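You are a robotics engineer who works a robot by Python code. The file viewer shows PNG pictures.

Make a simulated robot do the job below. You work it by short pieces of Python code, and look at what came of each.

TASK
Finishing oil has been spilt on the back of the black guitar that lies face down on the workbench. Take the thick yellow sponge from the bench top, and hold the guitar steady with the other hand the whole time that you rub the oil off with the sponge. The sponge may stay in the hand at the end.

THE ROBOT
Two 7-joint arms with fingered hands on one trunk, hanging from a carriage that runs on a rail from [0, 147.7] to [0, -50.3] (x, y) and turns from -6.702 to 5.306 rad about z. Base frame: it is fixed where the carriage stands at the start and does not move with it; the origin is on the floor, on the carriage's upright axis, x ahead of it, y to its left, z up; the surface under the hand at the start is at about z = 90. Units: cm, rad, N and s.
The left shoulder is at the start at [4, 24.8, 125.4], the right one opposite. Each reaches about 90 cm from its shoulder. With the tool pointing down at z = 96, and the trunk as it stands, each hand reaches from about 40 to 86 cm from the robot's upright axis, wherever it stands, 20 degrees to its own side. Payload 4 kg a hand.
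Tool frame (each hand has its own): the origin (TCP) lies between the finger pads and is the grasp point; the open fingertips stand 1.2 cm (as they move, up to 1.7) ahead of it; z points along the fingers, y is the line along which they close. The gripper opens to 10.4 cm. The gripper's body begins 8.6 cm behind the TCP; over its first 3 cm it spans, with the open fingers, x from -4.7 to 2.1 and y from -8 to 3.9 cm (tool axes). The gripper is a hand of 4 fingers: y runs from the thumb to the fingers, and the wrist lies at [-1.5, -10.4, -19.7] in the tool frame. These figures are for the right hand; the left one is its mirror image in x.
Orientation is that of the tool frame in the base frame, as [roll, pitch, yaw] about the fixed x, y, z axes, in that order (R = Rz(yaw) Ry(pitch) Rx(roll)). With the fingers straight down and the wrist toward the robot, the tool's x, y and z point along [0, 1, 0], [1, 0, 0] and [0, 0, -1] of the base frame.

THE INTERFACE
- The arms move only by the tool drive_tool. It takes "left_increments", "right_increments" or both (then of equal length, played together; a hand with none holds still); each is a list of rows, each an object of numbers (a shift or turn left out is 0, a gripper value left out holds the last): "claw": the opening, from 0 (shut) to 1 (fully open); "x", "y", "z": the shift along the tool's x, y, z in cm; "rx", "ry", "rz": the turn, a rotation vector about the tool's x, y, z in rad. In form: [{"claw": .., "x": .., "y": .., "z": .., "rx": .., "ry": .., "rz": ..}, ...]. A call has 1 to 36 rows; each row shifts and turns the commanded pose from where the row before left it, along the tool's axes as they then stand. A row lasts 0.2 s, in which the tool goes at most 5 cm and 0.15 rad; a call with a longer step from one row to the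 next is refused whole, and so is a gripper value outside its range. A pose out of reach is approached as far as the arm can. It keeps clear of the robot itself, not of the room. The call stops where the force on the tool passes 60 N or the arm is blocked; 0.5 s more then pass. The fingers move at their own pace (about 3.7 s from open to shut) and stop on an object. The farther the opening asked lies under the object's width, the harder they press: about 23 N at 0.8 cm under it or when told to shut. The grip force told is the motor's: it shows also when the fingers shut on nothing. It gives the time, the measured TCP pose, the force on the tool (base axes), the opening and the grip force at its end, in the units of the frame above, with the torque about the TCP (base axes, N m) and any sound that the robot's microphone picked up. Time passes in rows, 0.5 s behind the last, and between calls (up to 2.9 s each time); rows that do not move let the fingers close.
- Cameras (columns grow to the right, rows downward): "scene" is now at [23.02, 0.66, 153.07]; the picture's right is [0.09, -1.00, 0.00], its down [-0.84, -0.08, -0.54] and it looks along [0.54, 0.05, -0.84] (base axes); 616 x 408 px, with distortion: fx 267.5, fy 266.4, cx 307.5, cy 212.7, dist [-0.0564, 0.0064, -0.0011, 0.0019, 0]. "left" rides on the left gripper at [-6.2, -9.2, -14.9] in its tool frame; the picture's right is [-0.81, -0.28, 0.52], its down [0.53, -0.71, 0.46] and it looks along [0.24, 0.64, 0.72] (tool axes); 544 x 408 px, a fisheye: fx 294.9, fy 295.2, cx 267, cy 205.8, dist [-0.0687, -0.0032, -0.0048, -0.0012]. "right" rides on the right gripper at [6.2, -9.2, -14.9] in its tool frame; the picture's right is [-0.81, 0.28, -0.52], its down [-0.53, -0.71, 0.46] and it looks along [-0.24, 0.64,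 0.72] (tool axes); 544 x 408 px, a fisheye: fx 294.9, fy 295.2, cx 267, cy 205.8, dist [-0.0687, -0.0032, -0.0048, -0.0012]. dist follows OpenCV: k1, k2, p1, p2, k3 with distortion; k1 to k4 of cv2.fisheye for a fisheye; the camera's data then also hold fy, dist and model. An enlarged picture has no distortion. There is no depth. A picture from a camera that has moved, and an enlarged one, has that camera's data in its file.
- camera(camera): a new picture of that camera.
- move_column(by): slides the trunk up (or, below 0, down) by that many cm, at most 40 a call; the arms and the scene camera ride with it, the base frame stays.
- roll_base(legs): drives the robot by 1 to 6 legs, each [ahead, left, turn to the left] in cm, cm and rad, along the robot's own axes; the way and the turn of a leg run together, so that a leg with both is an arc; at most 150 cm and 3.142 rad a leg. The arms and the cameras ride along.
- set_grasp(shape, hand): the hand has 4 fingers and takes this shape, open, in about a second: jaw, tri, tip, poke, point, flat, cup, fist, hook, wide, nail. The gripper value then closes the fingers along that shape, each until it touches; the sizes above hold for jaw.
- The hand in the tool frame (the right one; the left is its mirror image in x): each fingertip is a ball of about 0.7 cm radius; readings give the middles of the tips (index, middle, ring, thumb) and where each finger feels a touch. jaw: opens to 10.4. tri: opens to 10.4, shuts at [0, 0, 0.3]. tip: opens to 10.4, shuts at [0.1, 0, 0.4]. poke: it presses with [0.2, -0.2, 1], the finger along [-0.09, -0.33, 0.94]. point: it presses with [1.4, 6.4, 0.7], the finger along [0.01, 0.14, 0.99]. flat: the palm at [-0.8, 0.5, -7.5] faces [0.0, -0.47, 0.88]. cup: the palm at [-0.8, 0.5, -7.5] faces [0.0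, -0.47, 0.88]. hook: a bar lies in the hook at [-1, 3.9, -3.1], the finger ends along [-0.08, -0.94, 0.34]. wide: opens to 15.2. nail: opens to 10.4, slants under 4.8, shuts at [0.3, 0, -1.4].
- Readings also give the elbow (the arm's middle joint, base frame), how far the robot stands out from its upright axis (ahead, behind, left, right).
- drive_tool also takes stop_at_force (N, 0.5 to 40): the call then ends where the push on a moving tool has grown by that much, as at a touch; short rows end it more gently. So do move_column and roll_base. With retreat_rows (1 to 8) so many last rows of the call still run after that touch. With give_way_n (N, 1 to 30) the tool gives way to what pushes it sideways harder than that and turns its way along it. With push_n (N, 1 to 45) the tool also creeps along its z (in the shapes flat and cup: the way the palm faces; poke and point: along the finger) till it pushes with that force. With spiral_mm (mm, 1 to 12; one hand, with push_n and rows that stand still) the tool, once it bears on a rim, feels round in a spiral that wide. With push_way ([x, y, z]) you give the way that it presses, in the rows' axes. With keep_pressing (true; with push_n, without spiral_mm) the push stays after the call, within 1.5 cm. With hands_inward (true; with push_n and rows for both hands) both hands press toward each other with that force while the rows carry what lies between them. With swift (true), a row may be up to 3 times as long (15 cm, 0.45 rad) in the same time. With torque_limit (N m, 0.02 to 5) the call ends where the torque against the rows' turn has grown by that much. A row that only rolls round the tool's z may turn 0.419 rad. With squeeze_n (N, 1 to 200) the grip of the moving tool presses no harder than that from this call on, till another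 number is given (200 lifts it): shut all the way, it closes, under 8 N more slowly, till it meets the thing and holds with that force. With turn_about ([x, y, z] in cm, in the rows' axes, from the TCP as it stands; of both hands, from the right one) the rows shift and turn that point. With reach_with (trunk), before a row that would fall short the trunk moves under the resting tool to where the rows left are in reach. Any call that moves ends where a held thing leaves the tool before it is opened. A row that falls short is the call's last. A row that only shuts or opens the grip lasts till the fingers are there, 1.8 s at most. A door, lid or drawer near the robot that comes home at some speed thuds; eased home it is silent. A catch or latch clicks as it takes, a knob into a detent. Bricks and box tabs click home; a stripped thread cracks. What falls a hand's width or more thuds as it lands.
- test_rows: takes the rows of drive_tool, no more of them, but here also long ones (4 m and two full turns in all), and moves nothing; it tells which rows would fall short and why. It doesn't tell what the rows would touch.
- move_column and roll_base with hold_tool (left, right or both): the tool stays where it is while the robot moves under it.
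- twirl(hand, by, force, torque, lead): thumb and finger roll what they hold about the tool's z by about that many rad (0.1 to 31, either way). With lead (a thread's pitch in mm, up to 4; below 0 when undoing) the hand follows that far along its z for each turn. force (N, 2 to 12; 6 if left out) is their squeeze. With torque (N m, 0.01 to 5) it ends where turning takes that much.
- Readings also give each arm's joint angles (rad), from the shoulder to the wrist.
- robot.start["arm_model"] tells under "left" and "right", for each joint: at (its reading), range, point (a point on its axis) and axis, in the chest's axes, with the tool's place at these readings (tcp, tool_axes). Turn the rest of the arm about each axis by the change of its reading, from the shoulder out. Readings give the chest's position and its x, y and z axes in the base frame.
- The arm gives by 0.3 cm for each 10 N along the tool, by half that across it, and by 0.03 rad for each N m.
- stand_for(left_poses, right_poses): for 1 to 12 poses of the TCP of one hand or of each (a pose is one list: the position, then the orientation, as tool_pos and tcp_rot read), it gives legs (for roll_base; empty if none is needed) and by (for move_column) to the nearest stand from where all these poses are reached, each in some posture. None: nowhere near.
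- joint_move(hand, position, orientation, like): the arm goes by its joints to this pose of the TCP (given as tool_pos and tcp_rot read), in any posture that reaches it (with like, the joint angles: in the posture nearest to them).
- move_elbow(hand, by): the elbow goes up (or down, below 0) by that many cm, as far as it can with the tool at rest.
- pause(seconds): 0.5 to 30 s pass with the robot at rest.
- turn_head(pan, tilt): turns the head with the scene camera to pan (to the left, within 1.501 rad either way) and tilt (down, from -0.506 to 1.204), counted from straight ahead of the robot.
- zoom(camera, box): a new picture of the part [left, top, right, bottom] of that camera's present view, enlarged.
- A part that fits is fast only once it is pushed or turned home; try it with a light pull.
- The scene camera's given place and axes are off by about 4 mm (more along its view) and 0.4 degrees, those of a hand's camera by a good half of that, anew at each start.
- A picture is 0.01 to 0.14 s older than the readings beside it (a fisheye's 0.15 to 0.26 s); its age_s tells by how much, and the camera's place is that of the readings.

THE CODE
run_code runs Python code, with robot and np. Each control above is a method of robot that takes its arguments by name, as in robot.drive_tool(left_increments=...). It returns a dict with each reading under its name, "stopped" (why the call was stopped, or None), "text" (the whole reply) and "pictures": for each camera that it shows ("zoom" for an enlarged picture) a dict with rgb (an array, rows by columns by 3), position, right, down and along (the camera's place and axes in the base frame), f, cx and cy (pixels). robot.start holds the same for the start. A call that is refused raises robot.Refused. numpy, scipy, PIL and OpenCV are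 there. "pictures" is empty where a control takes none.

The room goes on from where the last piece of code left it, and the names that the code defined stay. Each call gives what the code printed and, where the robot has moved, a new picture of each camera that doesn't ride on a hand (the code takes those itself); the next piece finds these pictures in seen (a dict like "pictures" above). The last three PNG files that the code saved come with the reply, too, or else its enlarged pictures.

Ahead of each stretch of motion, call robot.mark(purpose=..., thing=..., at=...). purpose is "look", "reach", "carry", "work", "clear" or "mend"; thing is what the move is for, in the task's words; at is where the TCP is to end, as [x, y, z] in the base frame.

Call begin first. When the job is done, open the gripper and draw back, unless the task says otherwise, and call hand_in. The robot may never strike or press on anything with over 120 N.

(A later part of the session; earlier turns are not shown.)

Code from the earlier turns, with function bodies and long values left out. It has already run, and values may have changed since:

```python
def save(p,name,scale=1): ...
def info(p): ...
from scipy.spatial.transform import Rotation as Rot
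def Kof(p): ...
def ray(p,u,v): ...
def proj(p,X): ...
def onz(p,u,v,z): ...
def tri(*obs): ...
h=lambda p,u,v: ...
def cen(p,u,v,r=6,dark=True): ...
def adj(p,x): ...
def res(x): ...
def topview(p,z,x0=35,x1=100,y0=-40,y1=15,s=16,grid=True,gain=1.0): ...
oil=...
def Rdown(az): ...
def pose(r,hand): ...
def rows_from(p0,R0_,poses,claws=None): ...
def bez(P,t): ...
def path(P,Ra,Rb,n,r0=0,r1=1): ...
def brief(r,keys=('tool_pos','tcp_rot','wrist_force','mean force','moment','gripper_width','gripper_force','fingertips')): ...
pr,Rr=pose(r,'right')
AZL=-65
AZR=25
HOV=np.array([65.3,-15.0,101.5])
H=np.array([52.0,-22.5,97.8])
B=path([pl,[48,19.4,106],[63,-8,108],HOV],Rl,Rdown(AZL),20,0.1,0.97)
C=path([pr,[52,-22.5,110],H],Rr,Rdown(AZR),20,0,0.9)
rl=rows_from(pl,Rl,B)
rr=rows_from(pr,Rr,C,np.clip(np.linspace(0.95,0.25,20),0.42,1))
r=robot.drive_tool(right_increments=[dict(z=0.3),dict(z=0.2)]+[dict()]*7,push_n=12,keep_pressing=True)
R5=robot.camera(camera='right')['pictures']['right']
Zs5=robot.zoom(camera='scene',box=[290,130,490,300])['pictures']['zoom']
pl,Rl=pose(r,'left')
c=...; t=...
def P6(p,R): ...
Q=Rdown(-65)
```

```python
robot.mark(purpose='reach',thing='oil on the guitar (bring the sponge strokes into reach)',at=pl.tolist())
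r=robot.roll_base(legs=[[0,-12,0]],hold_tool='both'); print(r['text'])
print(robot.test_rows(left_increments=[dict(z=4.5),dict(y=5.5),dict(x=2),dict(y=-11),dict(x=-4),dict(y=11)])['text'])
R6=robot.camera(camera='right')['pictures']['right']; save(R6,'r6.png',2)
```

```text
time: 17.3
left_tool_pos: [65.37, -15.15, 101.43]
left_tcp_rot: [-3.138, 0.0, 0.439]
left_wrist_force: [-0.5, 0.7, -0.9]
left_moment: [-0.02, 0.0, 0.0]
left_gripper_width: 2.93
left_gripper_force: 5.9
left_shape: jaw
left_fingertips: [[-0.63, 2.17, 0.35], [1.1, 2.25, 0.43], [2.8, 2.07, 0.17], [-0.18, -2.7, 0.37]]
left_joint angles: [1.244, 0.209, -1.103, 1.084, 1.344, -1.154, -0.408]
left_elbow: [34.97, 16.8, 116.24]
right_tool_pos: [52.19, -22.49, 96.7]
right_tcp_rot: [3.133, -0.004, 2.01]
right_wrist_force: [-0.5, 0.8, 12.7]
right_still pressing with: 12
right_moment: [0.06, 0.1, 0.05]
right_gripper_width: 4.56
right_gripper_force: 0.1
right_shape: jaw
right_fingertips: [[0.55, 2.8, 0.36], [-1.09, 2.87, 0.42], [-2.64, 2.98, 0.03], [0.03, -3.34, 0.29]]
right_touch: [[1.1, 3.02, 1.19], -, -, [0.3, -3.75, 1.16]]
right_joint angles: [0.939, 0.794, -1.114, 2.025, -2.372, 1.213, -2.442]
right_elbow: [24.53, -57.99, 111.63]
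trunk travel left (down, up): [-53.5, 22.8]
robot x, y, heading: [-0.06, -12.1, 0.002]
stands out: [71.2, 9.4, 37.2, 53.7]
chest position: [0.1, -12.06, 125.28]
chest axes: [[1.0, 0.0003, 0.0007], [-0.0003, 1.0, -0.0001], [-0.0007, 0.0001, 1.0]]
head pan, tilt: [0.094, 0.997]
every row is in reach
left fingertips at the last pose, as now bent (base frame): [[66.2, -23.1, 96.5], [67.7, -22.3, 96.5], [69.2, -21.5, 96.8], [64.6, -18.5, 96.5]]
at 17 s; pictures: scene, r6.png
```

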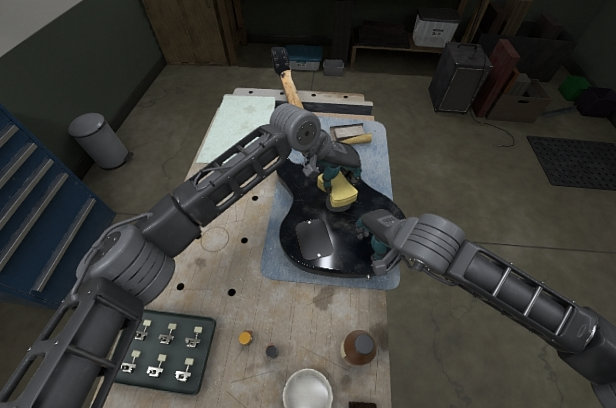

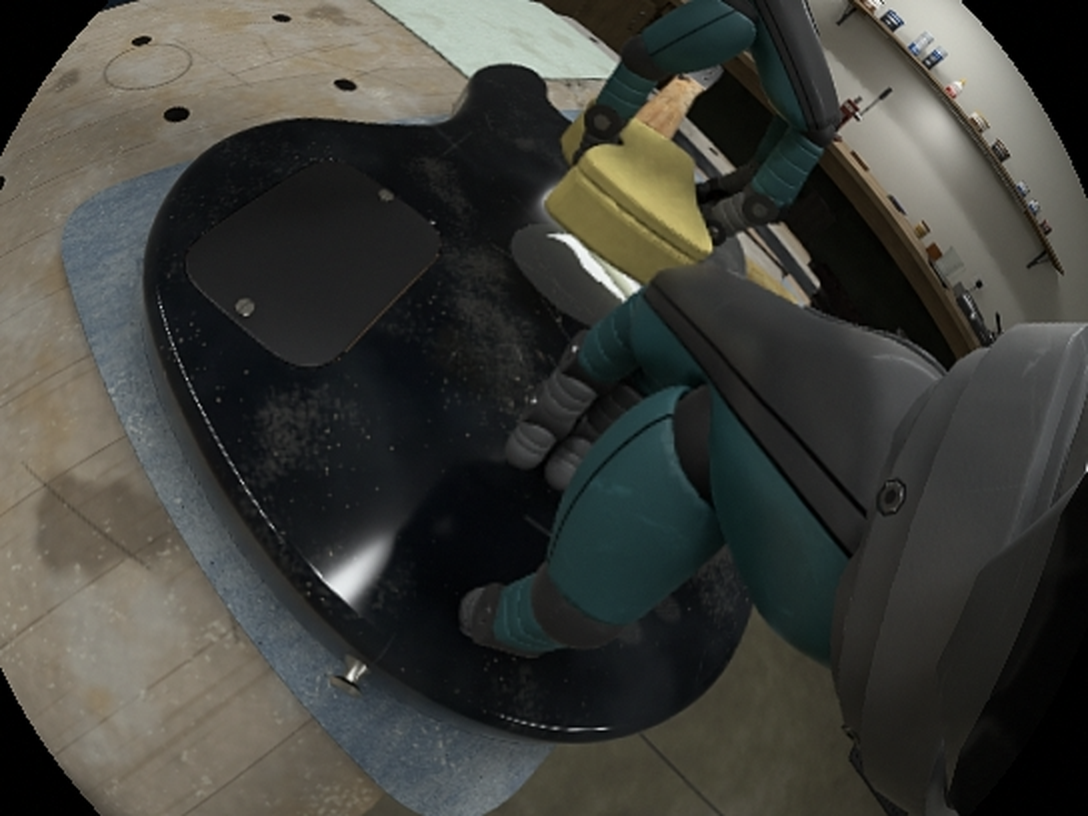

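```python
robot.mark(purpose='work',thing='rub the oil off the guitar with the sponge',at=[65.3,-15.1,97.4])
r=robot.drive_tool(left_increments=[dict(z=0.5,claw=0.22),dict(z=0.8),dict(z=0.6),dict(z=0.2)]+[dict()]*5,push_n=4,squeeze_n=12); brief(r)
R7=robot.zoom(camera='right',box=[240,50,390,180])['pictures']['zoom']; save(R7,'r7.png',2)
L7=robot.camera(camera='left')['pictures']['left']; save(L7,'l7.png',2)
Zs=robot.zoom(camera='scene',box=[285,160,405,250])['pictures']['zoom']; save(Zs,'zs.png',2)
```

```text
time: 19.7
left_tool_pos: [65.34, -15.07, 97.91]
left_tcp_rot: [-3.138, 0.0, 0.439]
left_wrist_force: [-0.1, -0.5, -0.5]
left_mean force: [0.02, -0.22, -0.23]
left_moment: [0.0, 0.06, -0.01]
left_gripper_width: 2.72
left_gripper_force: 11.9
left_shape: jaw
left_fingertips: [[-0.5, 1.96, 0.36], [1.08, 1.96, 0.26], [2.68, 2.0, 0.11], [-0.21, -2.07, 0.26]]
left_joint angles: [1.194, 0.204, -1.112, 1.063, 1.325, -1.107, -0.44]
left_elbow: [34.43, 16.39, 114.72]
right_tool_pos: [52.14, -22.46, 96.69]
right_tcp_rot: [3.136, -0.004, 2.01]
right_wrist_force: [-0.2, -0.6, 12.3]
right_mean force: [-1.23, -1.14, 12.65]
right_still pressing with: 12
right_moment: [0.1, -0.02, -0.01]
right_gripper_width: 4.31
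right_gripper_force: 0.0
right_shape: jaw
right_fingertips: [[0.6, 3.07, 0.4], [-1.06, 2.75, 0.37], [-2.64, 2.98, 0.03], [0.03, -2.9, 0.26]]
right_touch: [[0.89, 3.15, 1.13], [-0.68, 2.71, 1.18], -, [0.4, -3.29, 1.22]]
right_joint angles: [0.941, 0.792, -1.115, 2.023, -2.37, 1.216, -2.443]
right_elbow: [24.95, -58.22, 111.82]
at 20 s; pictures: scene, r7.png, l7.png, zs.png
```

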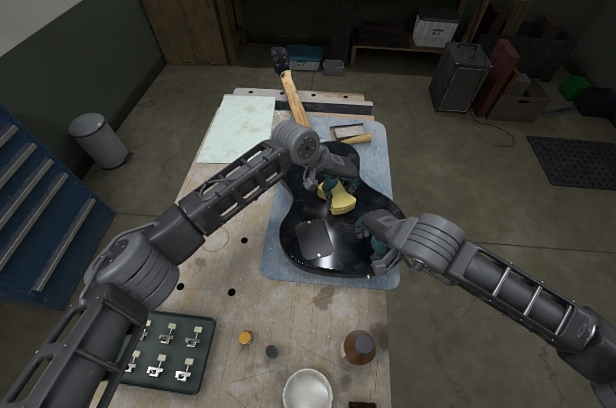

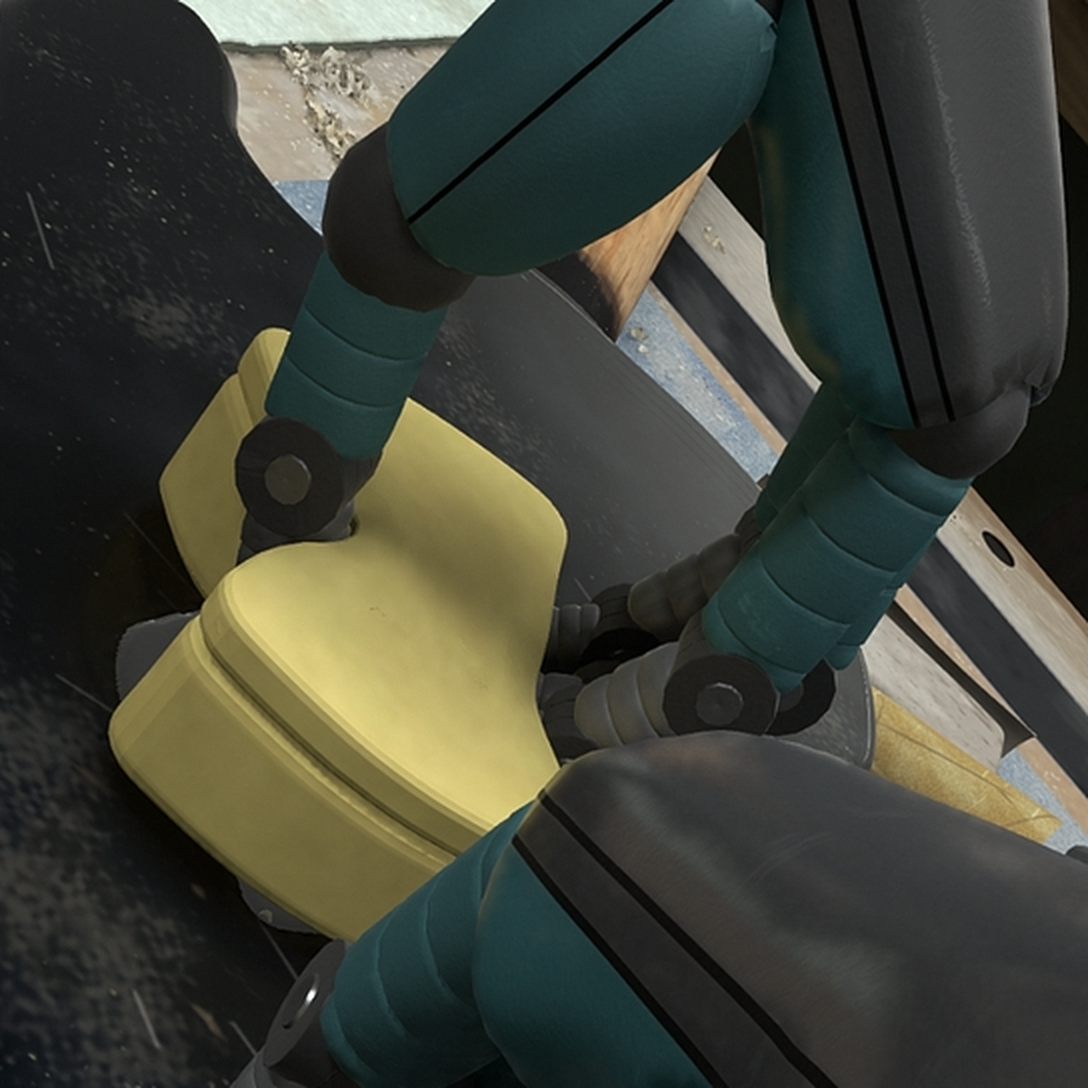

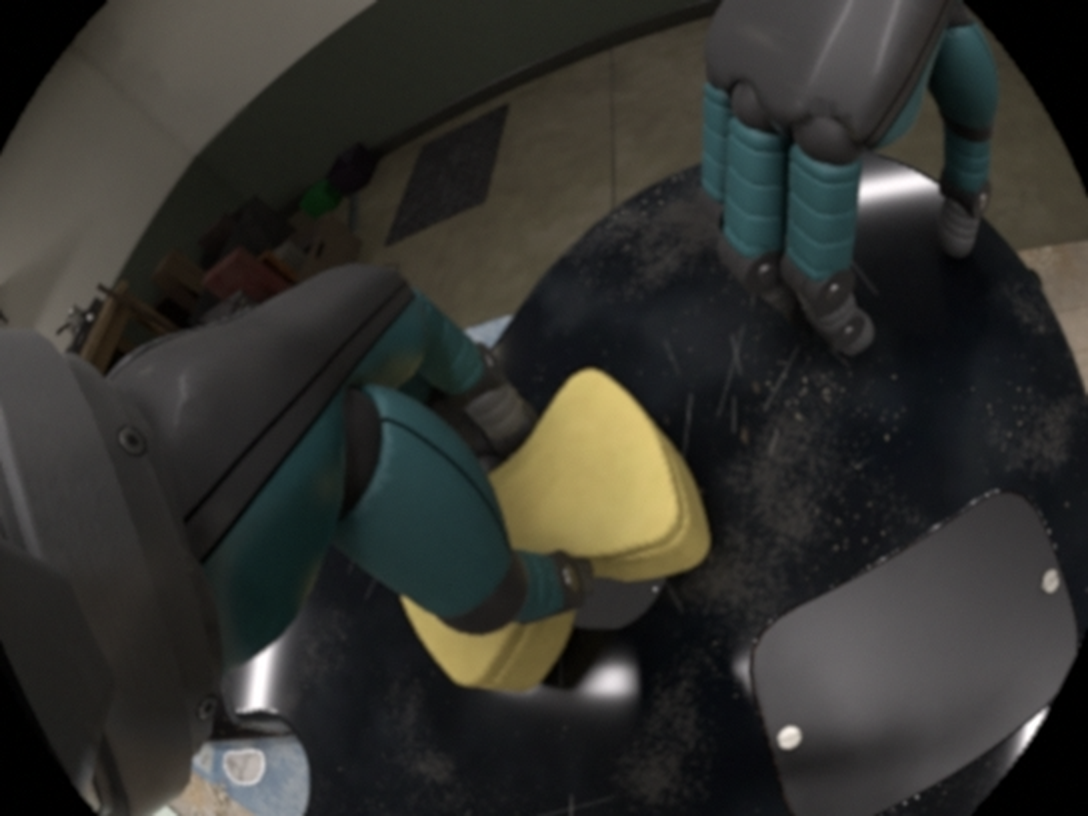

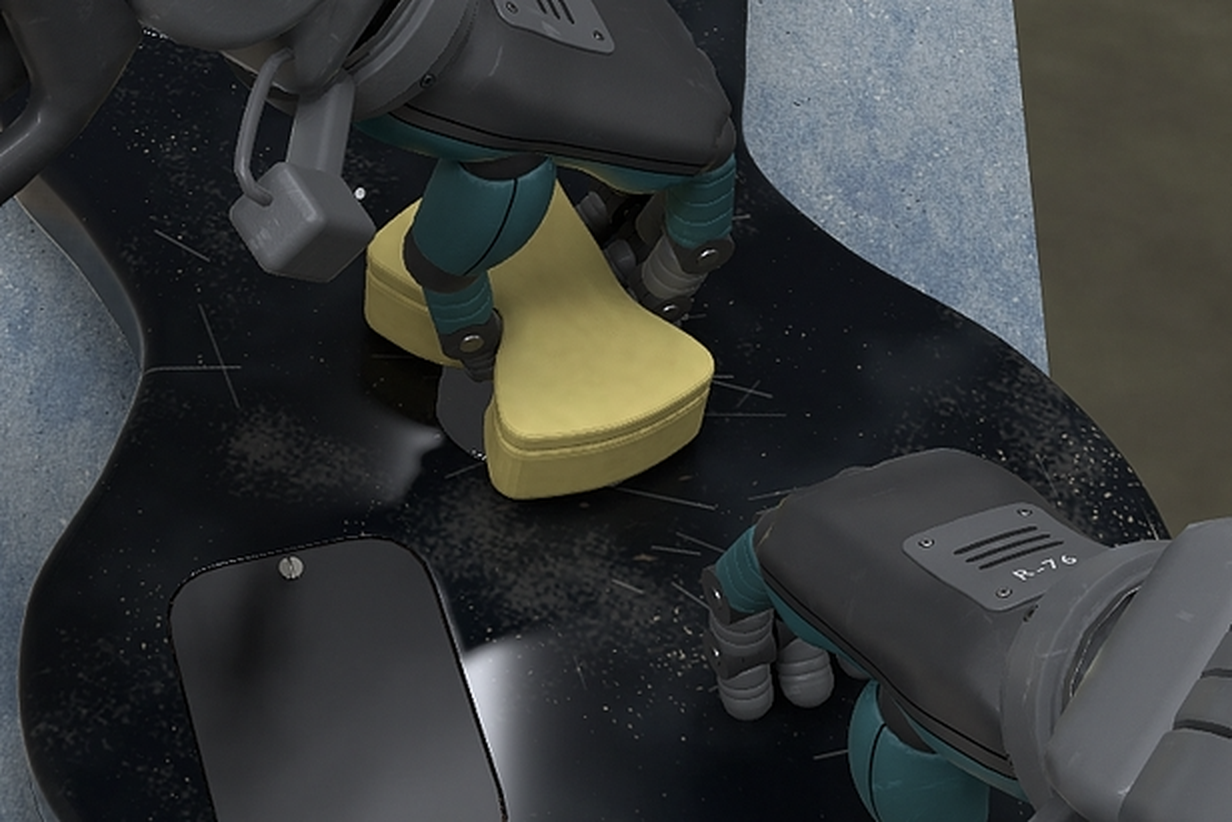

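```python
r=robot.drive_tool(left_increments=[dict()]*5,push_n=4); brief(r)
R7=robot.zoom(camera='right',box=[240,70,370,190])['pictures']['zoom']; save(R7,'r7.png',2)
Zs=robot.zoom(camera='scene',box=[285,160,405,250])['pictures']['zoom']; save(Zs,'zs.png',2)
```

```text
time: 21.0
left_tool_pos: [65.38, -15.11, 97.42]
left_tcp_rot: [-3.14, 0.0, 0.439]
left_wrist_force: [-0.5, -0.7, 2.0]
left_mean force: [0.06, -0.32, 1.18]
left_moment: [-0.03, 0.0, -0.01]
left_gripper_width: 2.72
left_gripper_force: 12.3
left_shape: jaw
left_fingertips: [[-0.54, 1.92, 0.37], [1.08, 1.96, 0.26], [2.68, 2.0, 0.11], [-0.21, -2.07, 0.26]]
left_joint angles: [1.185, 0.202, -1.114, 1.059, 1.321, -1.098, -0.445]
left_elbow: [34.79, 16.82, 114.79]
right_tool_pos: [52.23, -22.48, 96.81]
right_tcp_rot: [3.13, -0.004, 2.006]
right_wrist_force: [1.7, -0.3, 10.1]
right_mean force: [0.45, -0.27, 11.59]
right_still pressing with: 12
right_moment: [0.1, -0.03, -0.08]
right_gripper_width: 4.29
right_gripper_force: 0.0
right_shape: jaw
right_fingertips: [[0.6, 2.95, 0.4], [-1.17, 2.93, 0.4], [-2.64, 2.98, 0.03], [0.1, -2.86, 0.27]]
right_touch: [[0.97, 3.02, 1.15], -, -, [0.51, -3.15, 1.19]]
right_joint angles: [0.937, 0.794, -1.114, 2.025, -2.377, 1.213, -2.438]
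right_elbow: [24.62, -58.11, 111.94]
at 21 s; pictures: scene, r7.png, zs.png
```

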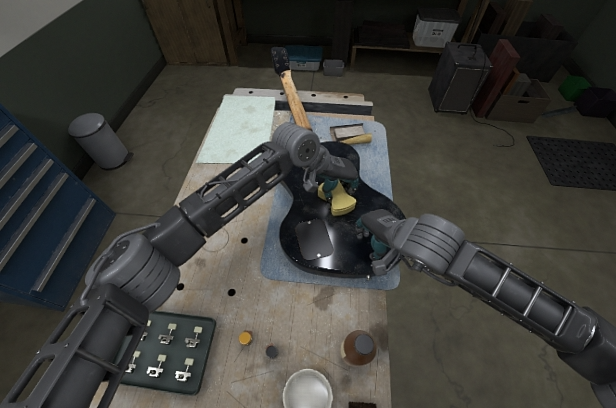

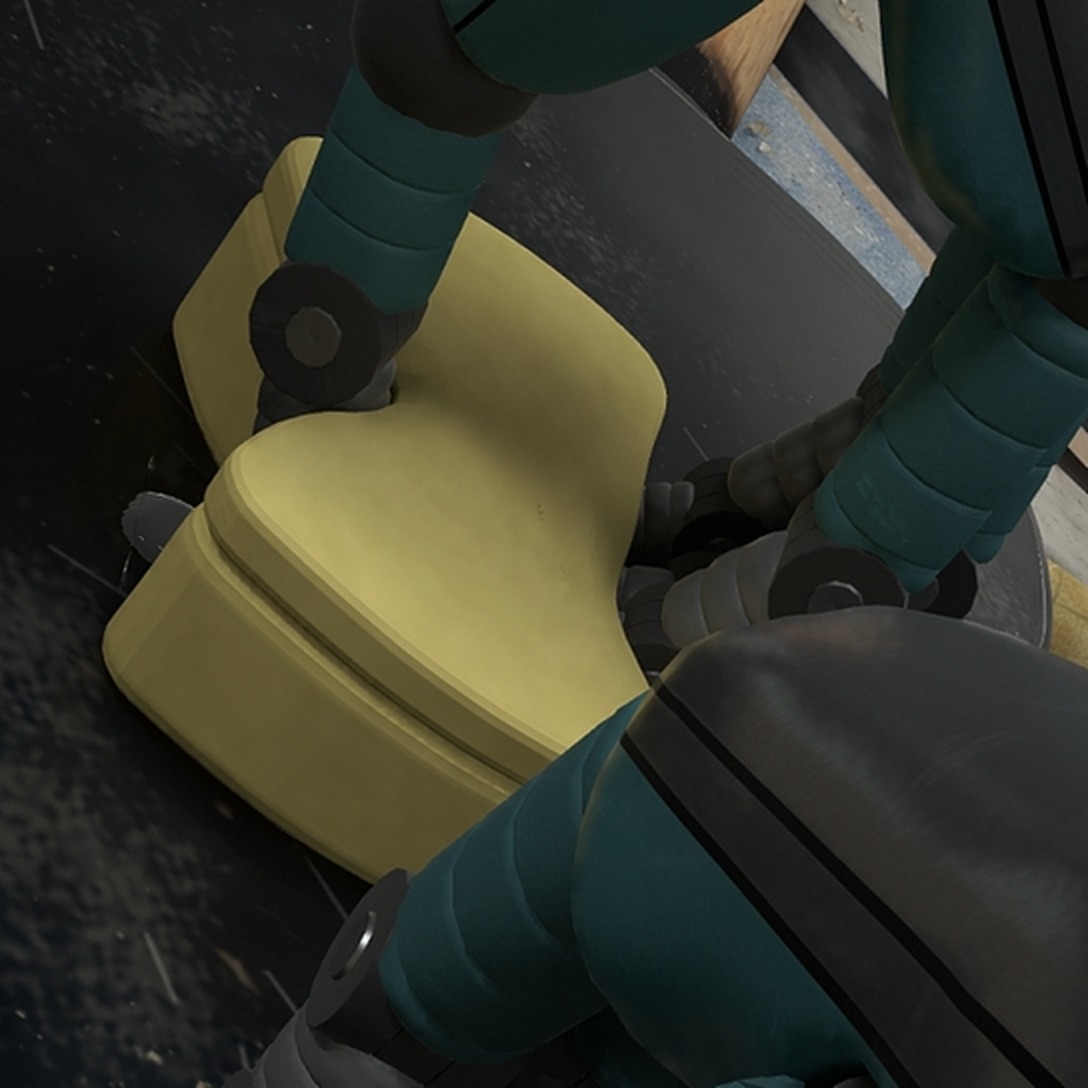

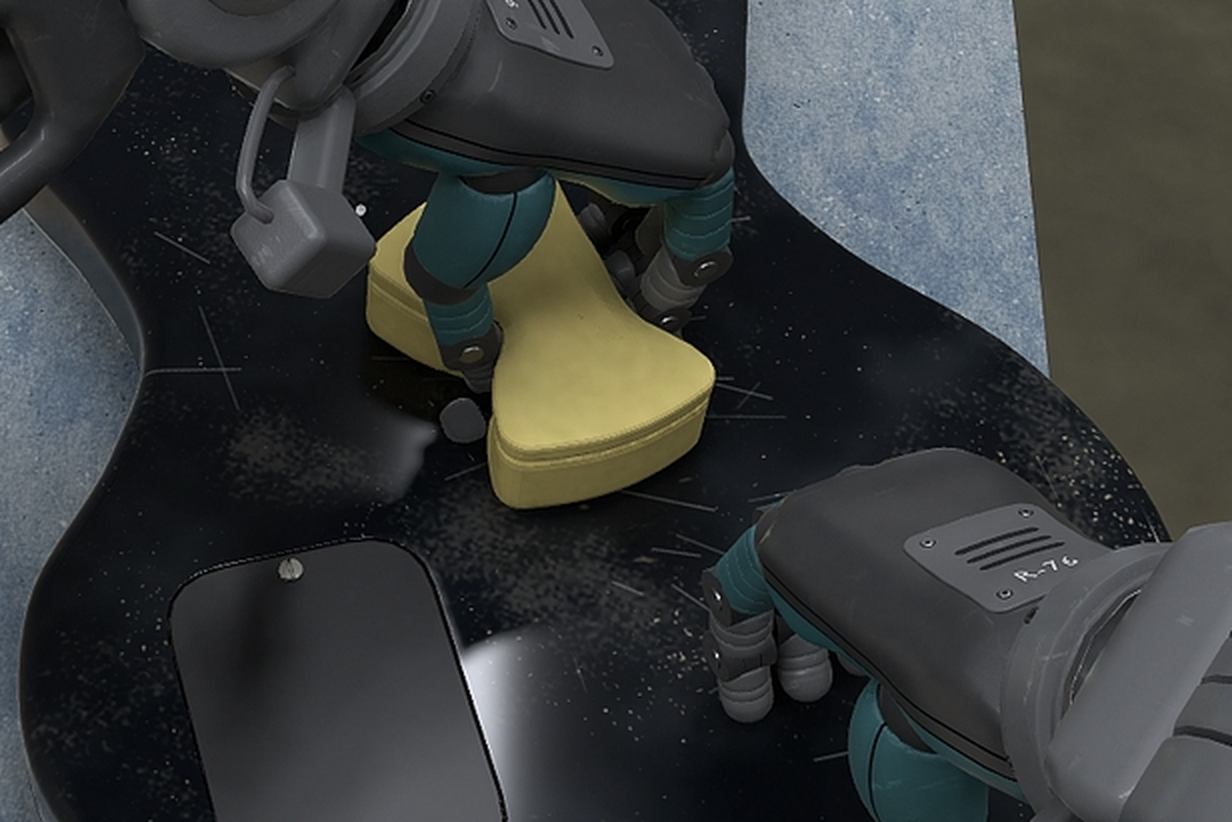

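```python
robot.mark(purpose='work',thing='rub the oil off the guitar with the sponge',at=[64.4,-10.6,97.2])
N=36;pts=[np.zeros(2)]
for i in range(1,N+1):
    th=2*np.pi*2.25*i/N; k=min(1,i/4)
    pts.append(np.array([k*(0.4+0.6*np.sin(th)+0.8*np.cos(th)),-4.5*np.sin(th)]))
d=np.diff(np.array(pts),axis=0)
r=robot.drive_tool(left_increments=[dict(x=float(a),y=float(b)) for a,b in d],push_n=3); brief(r)
R8=robot.camera(camera='right')['pictures']['right']; save(R8,'r8.png',2)
L8=robot.camera(camera='left')['pictures']['left']; save(L8,'l8.png',2)
Zs=robot.zoom(camera='scene',box=[285,160,405,250])['pictures']['zoom']; save(Zs,'zs.png',2)
```

```text
time: 28.7
left_tool_pos: [64.54, -10.63, 97.27]
left_tcp_rot: [3.139, -0.001, 0.439]
left_wrist_force: [0.8, -1.2, 2.8]
left_moment: [0.03, -0.06, 0.01]
left_gripper_width: 2.62
left_gripper_force: 9.6
left_shape: jaw
left_fingertips: [[-0.46, 1.95, 0.4], [1.07, 1.94, 0.42], [2.69, 1.9, 0.08], [-0.31, -1.98, 0.3]]
left_joint angles: [1.103, 0.309, -1.011, 1.192, 1.276, -1.159, -0.463]
left_elbow: [32.91, 20.08, 112.14]
right_tool_pos: [52.35, -22.57, 96.82]
right_tcp_rot: [3.136, -0.003, 2.009]
right_wrist_force: [-1.2, 0.9, 12.6]
right_still pressing with: 12
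right_moment: [-0.01, 0.11, -0.01]
right_gripper_width: 4.37
right_gripper_force: 0.0
right_shape: jaw
right_fingertips: [[0.6, 2.95, 0.4], [-1.17, 2.93, 0.4], [-2.64, 2.98, 0.03], [0.04, -2.99, 0.35]]
right_touch: [[1.01, 3.0, 1.2], [-0.88, 2.78, 1.18], -, [0.47, -3.34, 1.23]]
right_joint angles: [0.939, 0.794, -1.114, 2.025, -2.372, 1.215, -2.442]
right_elbow: [24.76, -58.29, 111.68]
at 29 s; pictures: scene, r8.png, l8.png, zs.png
```

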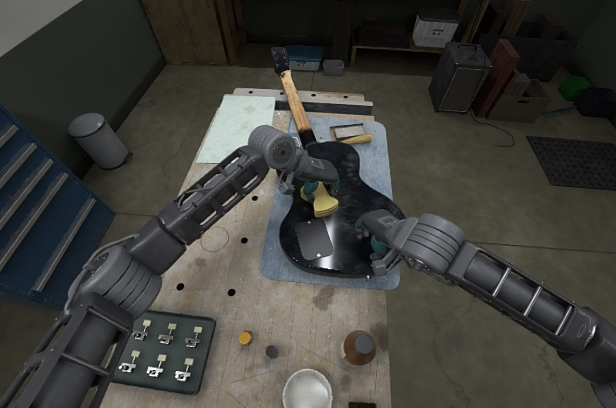

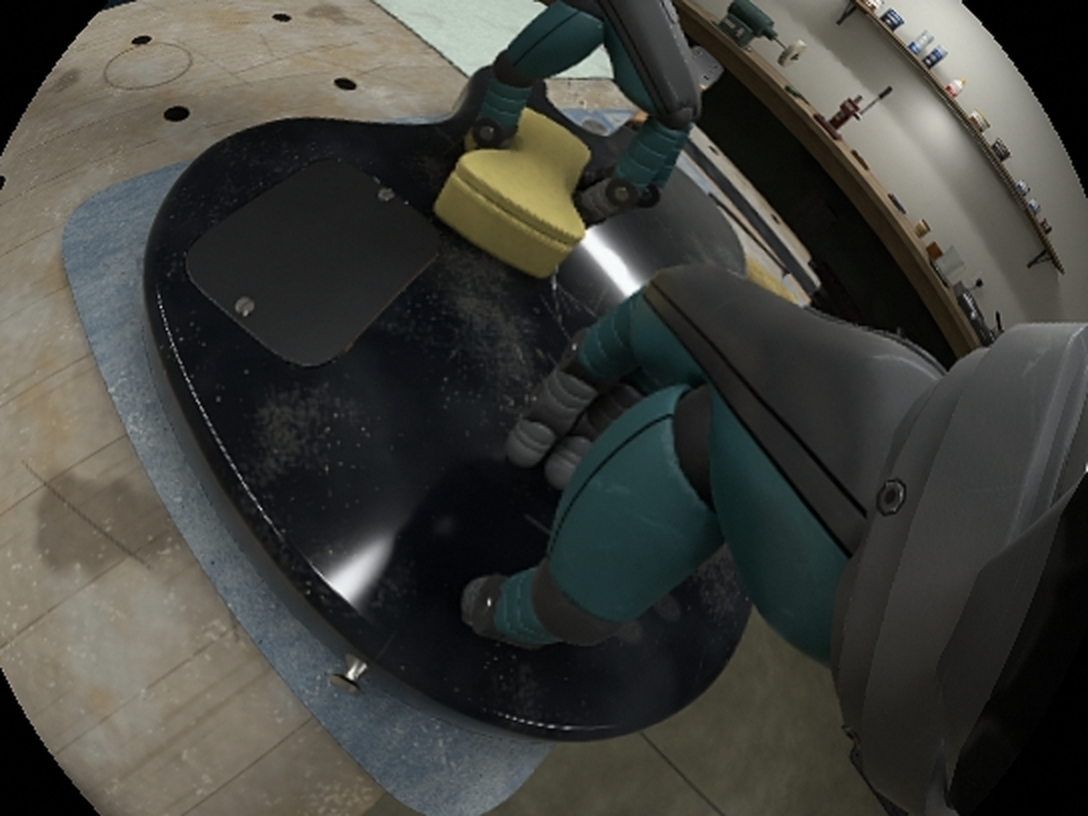

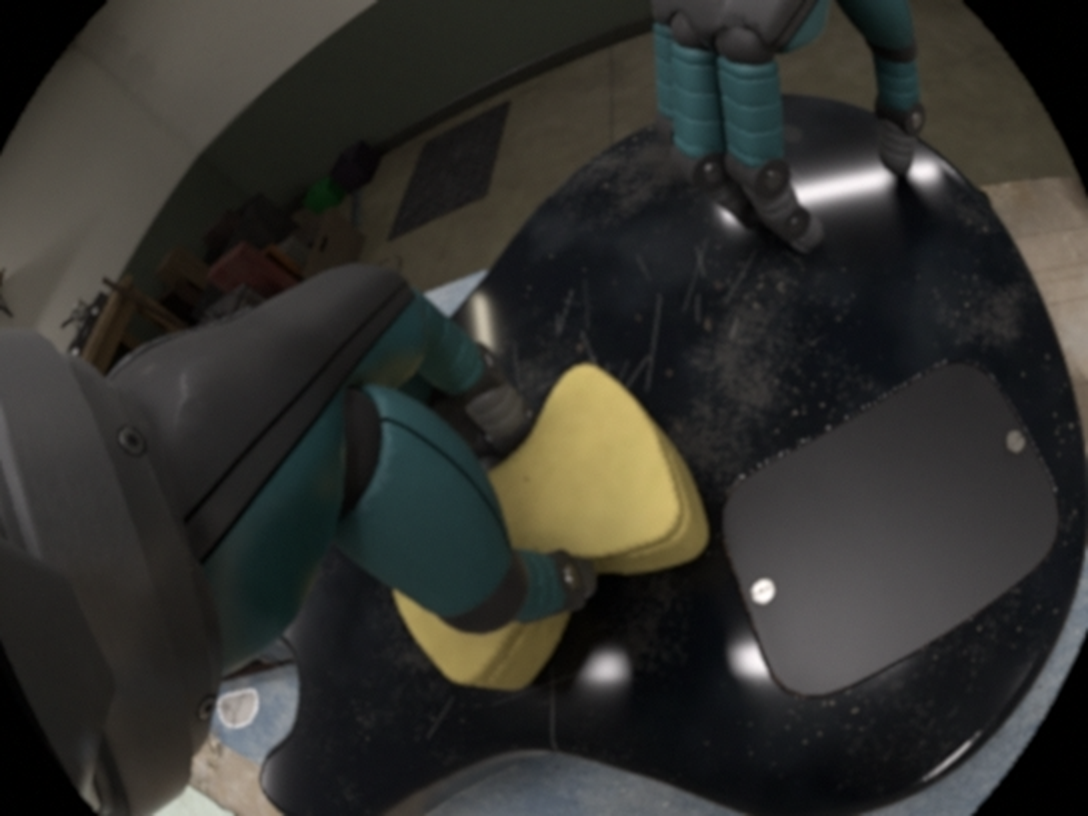

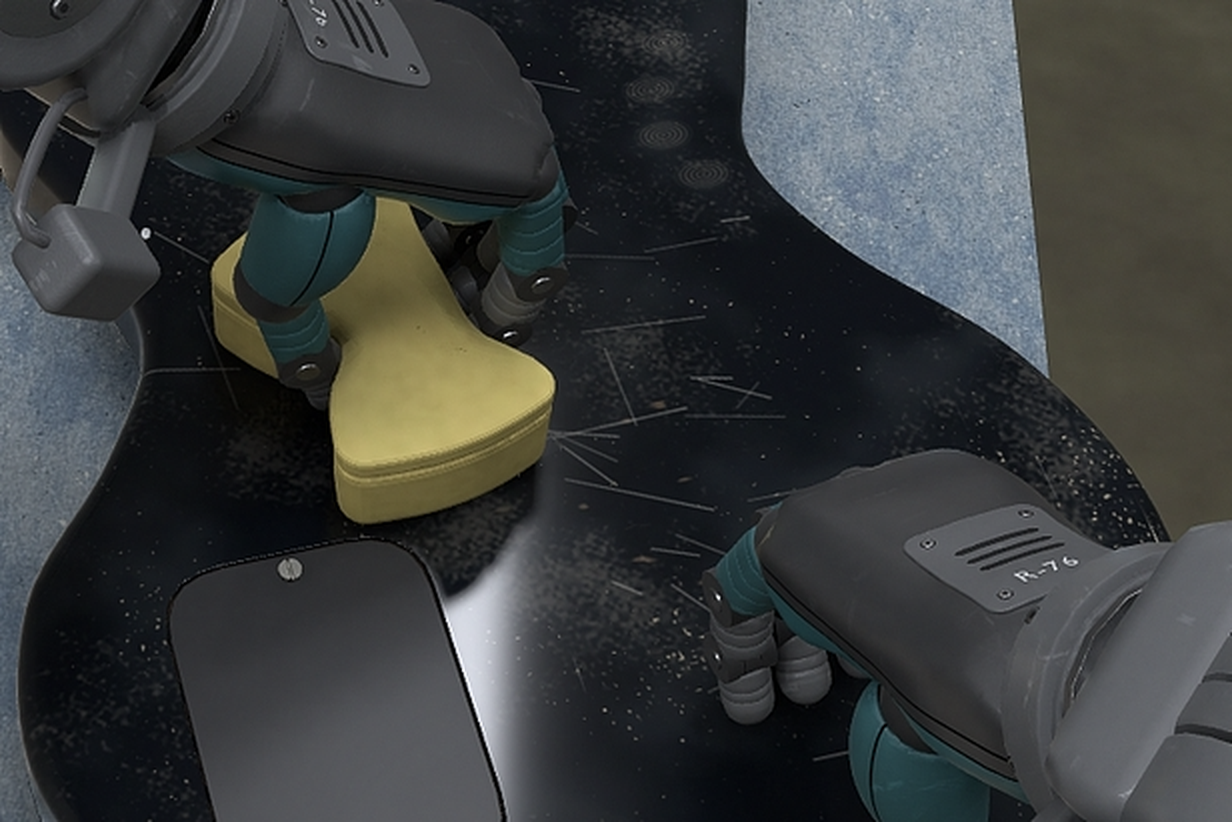

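```python
robot.mark(purpose='work',thing='rub the oil off the guitar with the sponge',at=[67.0,-19.3,97.2])
N=24;pts=[]
for i in range(0,N+1):
    th=np.pi/2+2*np.pi*1.5*i/N
    pts.append(np.array([0.4+0.6*np.sin(th)+1.5*np.cos(th),-4.5*np.sin(th)]))
d=np.diff(np.array(pts),axis=0)
r=robot.drive_tool(left_increments=[dict(x=float(a),y=float(b)) for a,b in d],push_n=3); brief(r)
R8=robot.zoom(camera='right',box=[210,60,350,190])['pictures']['zoom']; save(R8,'r8.png',2)
L8=robot.zoom(camera='left',box=[210,250,400,405])['pictures']['zoom']; save(L8,'l8.png',2)
Zs=robot.zoom(camera='scene',box=[285,160,405,250])['pictures']['zoom']; save(Zs,'zs.png',2)
```

```text
time: 34.0
left_tool_pos: [67.07, -19.05, 97.18]
left_tcp_rot: [-3.134, 0.002, 0.438]
left_wrist_force: [-1.2, 0.8, 2.9]
left_moment: [0.05, 0.0, 0.02]
left_gripper_width: 2.46
left_gripper_force: 11.2
left_shape: jaw
left_fingertips: [[-0.56, 1.95, 0.37], [1.09, 1.93, 0.41], [2.81, 2.13, -0.04], [-0.25, -2.23, 0.28]]
left_joint angles: [1.19, 0.007, -0.993, 0.82, 1.211, -1.122, -0.527]
left_elbow: [34.89, 10.51, 114.66]
right_tool_pos: [52.26, -22.41, 96.69]
right_tcp_rot: [3.134, -0.002, 2.009]
right_wrist_force: [1.0, 1.2, 11.0]
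right_still pressing with: 12
right_moment: [0.0, 0.12, 0.01]
right_gripper_width: 4.51
right_gripper_force: 0.0
right_shape: jaw
right_fingertips: [[0.6, 2.95, 0.4], [-1.18, 2.95, 0.3], [-2.64, 2.98, 0.03], [-0.06, -2.99, 0.32]]
right_touch: [[0.95, 3.13, 1.22], [-0.67, 2.81, 1.18], -, [0.27, -3.26, 1.09]]
right_joint angles: [0.939, 0.792, -1.115, 2.021, -2.374, 1.215, -2.442]
right_elbow: [24.76, -58.29, 111.68]
at 34 s; pictures: scene, r8.png, l8.png, zs.png
```

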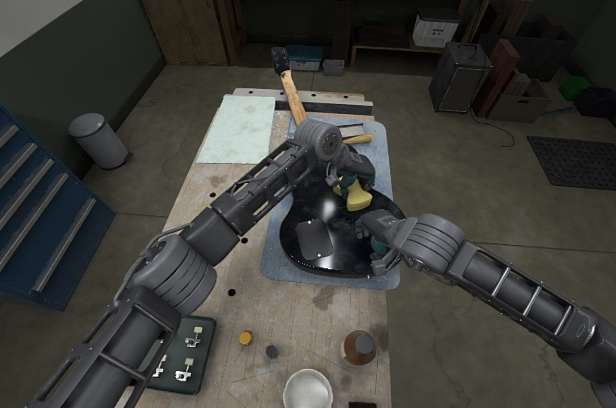

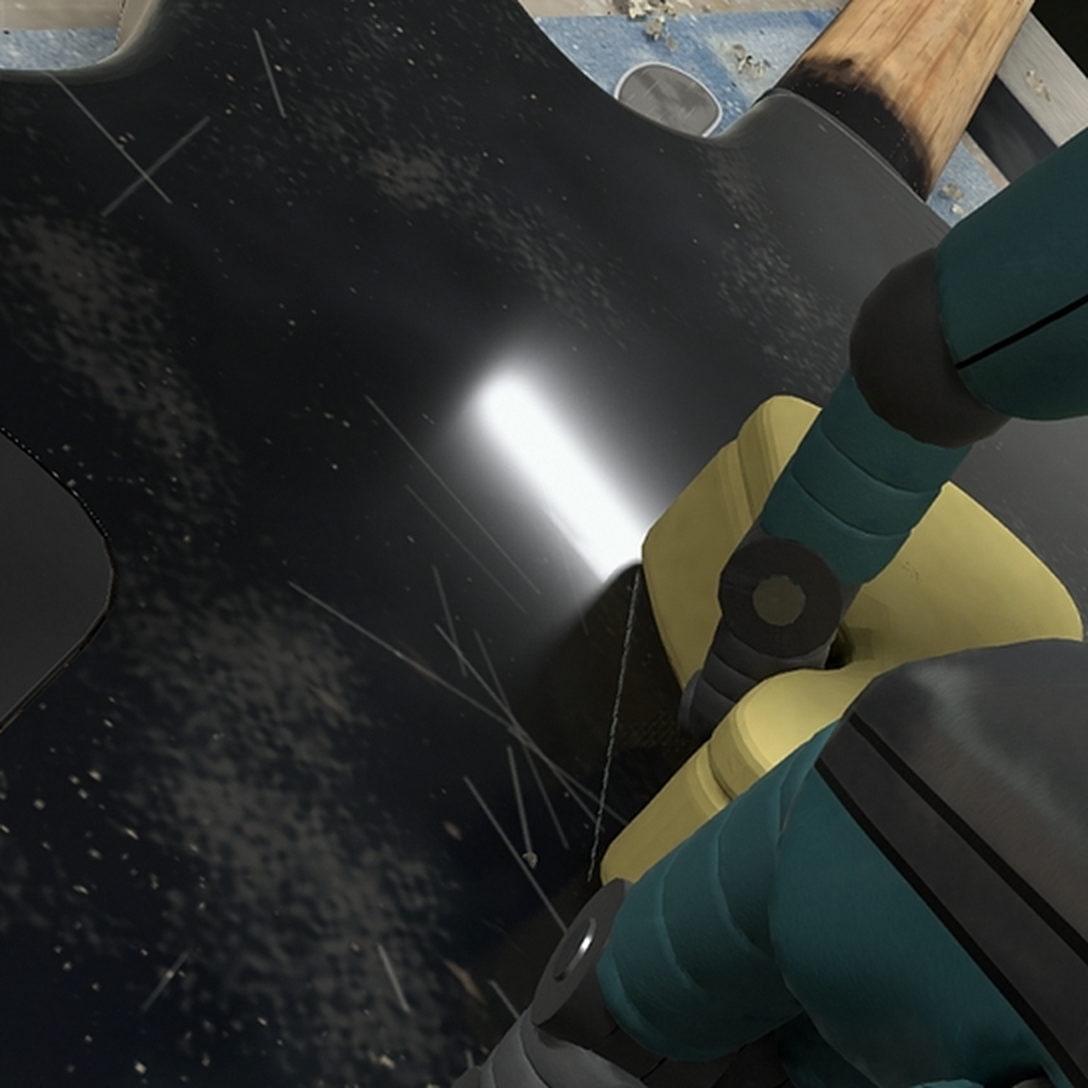

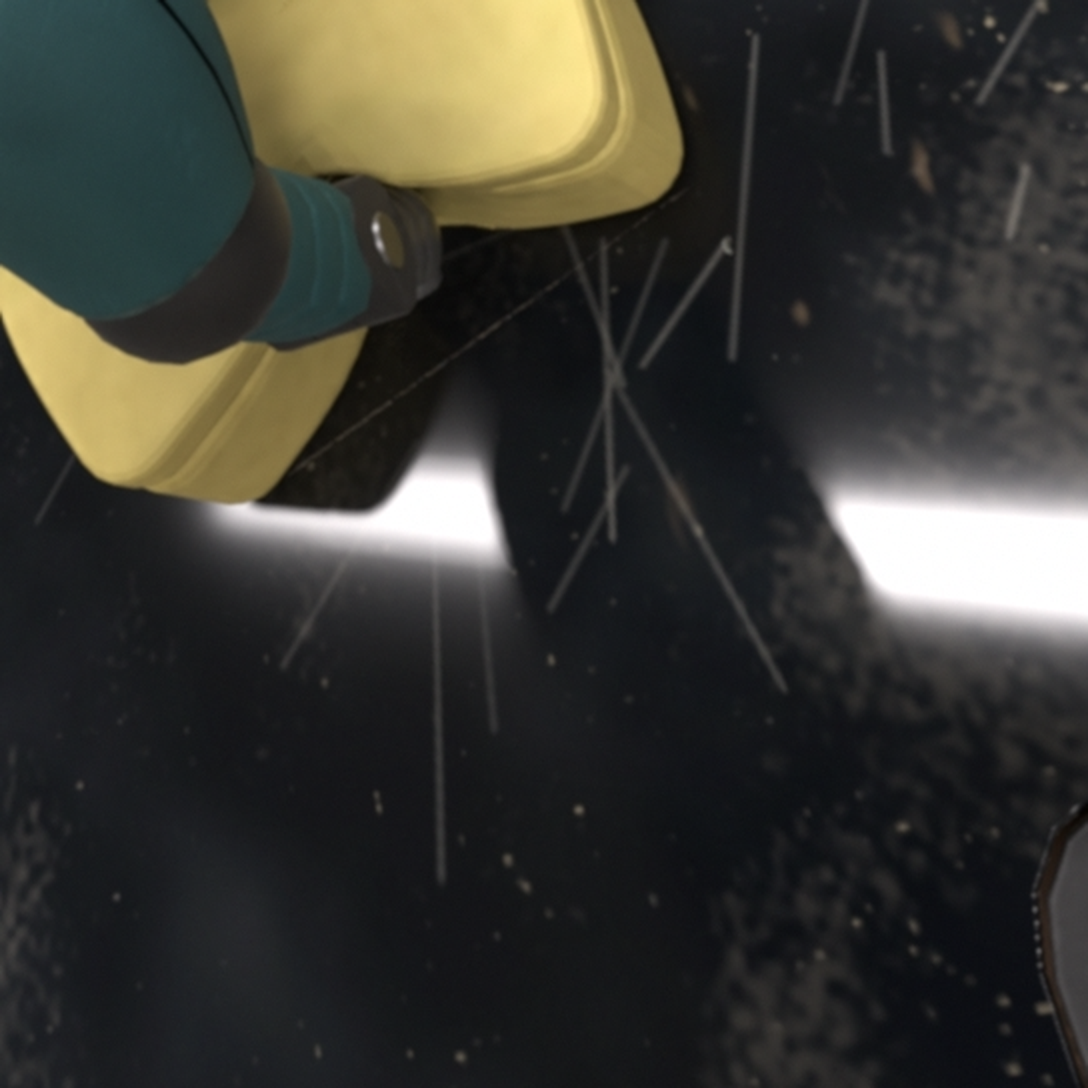

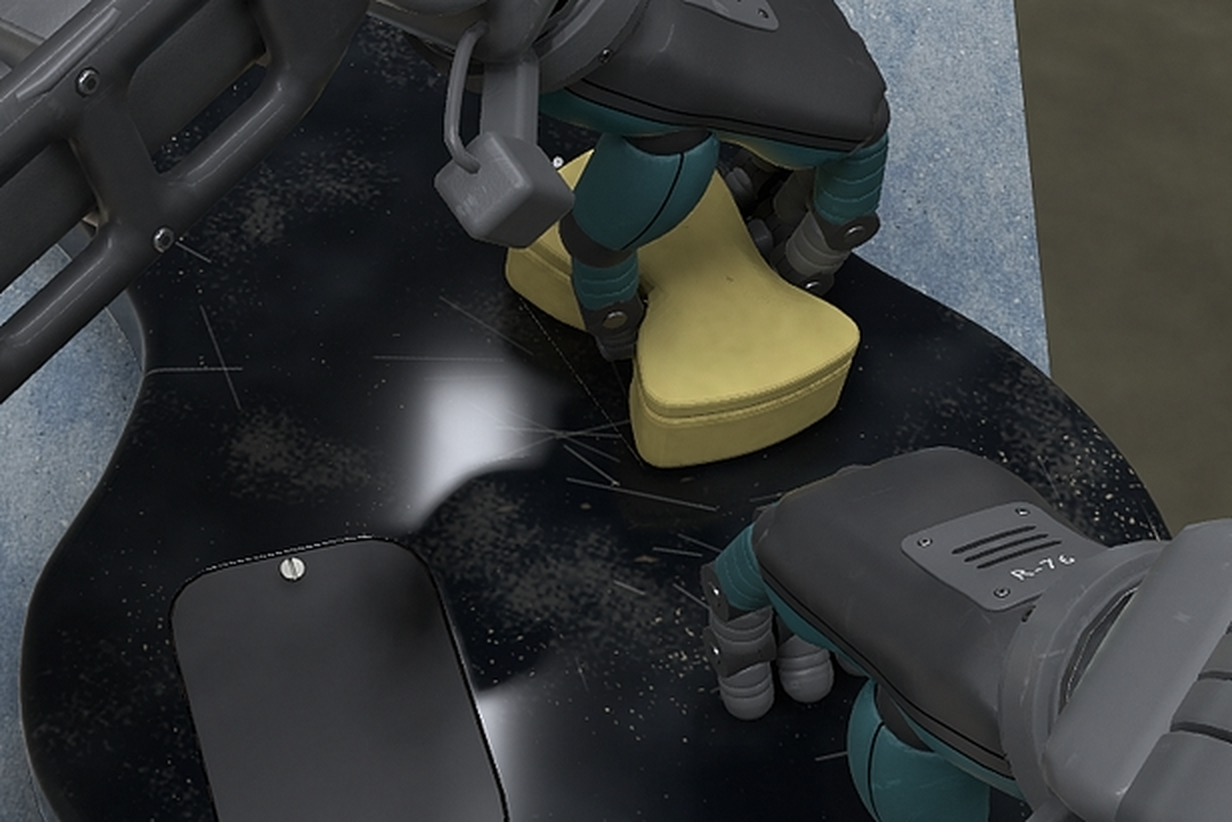

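```python
pl,Rl=pose(r,'left')
E=np.array([56,10,112.])
D=path([pl,pl+[0,0,12],E],Rl,Rdown(-35),15,0.15,1)
rl=rows_from(pl,Rl,D)
t=robot.test_rows(left_increments=rl)['text'];print(t)
if t.startswith('every'):
    robot.mark(purpose='clear',thing='thick yellow sponge off the guitar',at=E.tolist())
    r=robot.drive_tool(left_increments=rl); brief(r)
    R9=robot.zoom(camera='right',box=[210,60,350,190])['pictures']['zoom']; save(R9,'r9.png',2)
    L9=robot.camera(camera='left')['pictures']['left']; save(L9,'l9.png',2)
    Zs=robot.zoom(camera='scene',box=[285,160,405,250])['pictures']['zoom']; save(Zs,'zs.png',2)
```

```text
every row is in reach
left fingertips at the last pose, as now bent (base frame): [[57.2, 8.3, 111.4], [58.1, 9.7, 111.4], [59.3, 11.0, 111.8], [54.0, 11.0, 111.5]]
time: 37.5
left_tool_pos: [55.94, 9.93, 111.99]
left_tcp_rot: [3.141, 0.005, 0.956]
left_wrist_force: [-0.4, -0.1, 0.2]
left_moment: [0.0, -0.02, 0.0]
left_gripper_width: 2.57
left_gripper_force: 6.3
left_shape: jaw
left_fingertips: [[-0.57, 2.03, 0.34], [1.08, 2.05, 0.37], [2.79, 2.29, -0.02], [-0.09, -2.43, 0.31]]
left_joint angles: [1.018, 0.909, -0.707, 1.878, 1.26, -1.405, 0.143]
left_elbow: [23.35, 37.1, 115.83]
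right_tool_pos: [52.28, -22.43, 96.73]
right_tcp_rot: [3.134, -0.003, 2.011]
right_wrist_force: [1.0, 0.7, 11.9]
right_still pressing with: 12
right_moment: [0.04, 0.12, 0.02]
right_gripper_width: 4.38
right_gripper_force: 0.0
right_shape: jaw
right_fingertips: [[0.6, 2.95, 0.4], [-1.13, 2.9, 0.34], [-2.64, 2.98, 0.03], [-0.01, -3.02, 0.25]]
right_touch: [[0.96, 2.99, 1.19], [-0.68, 2.7, 1.08], -, [0.43, -3.37, 1.26]]
right_joint angles: [0.939, 0.792, -1.115, 2.021, -2.374, 1.213, -2.443]
right_elbow: [25.06, -58.03, 111.83]
at 38 s; pictures: scene, r9.png, l9.png, zs.png
```

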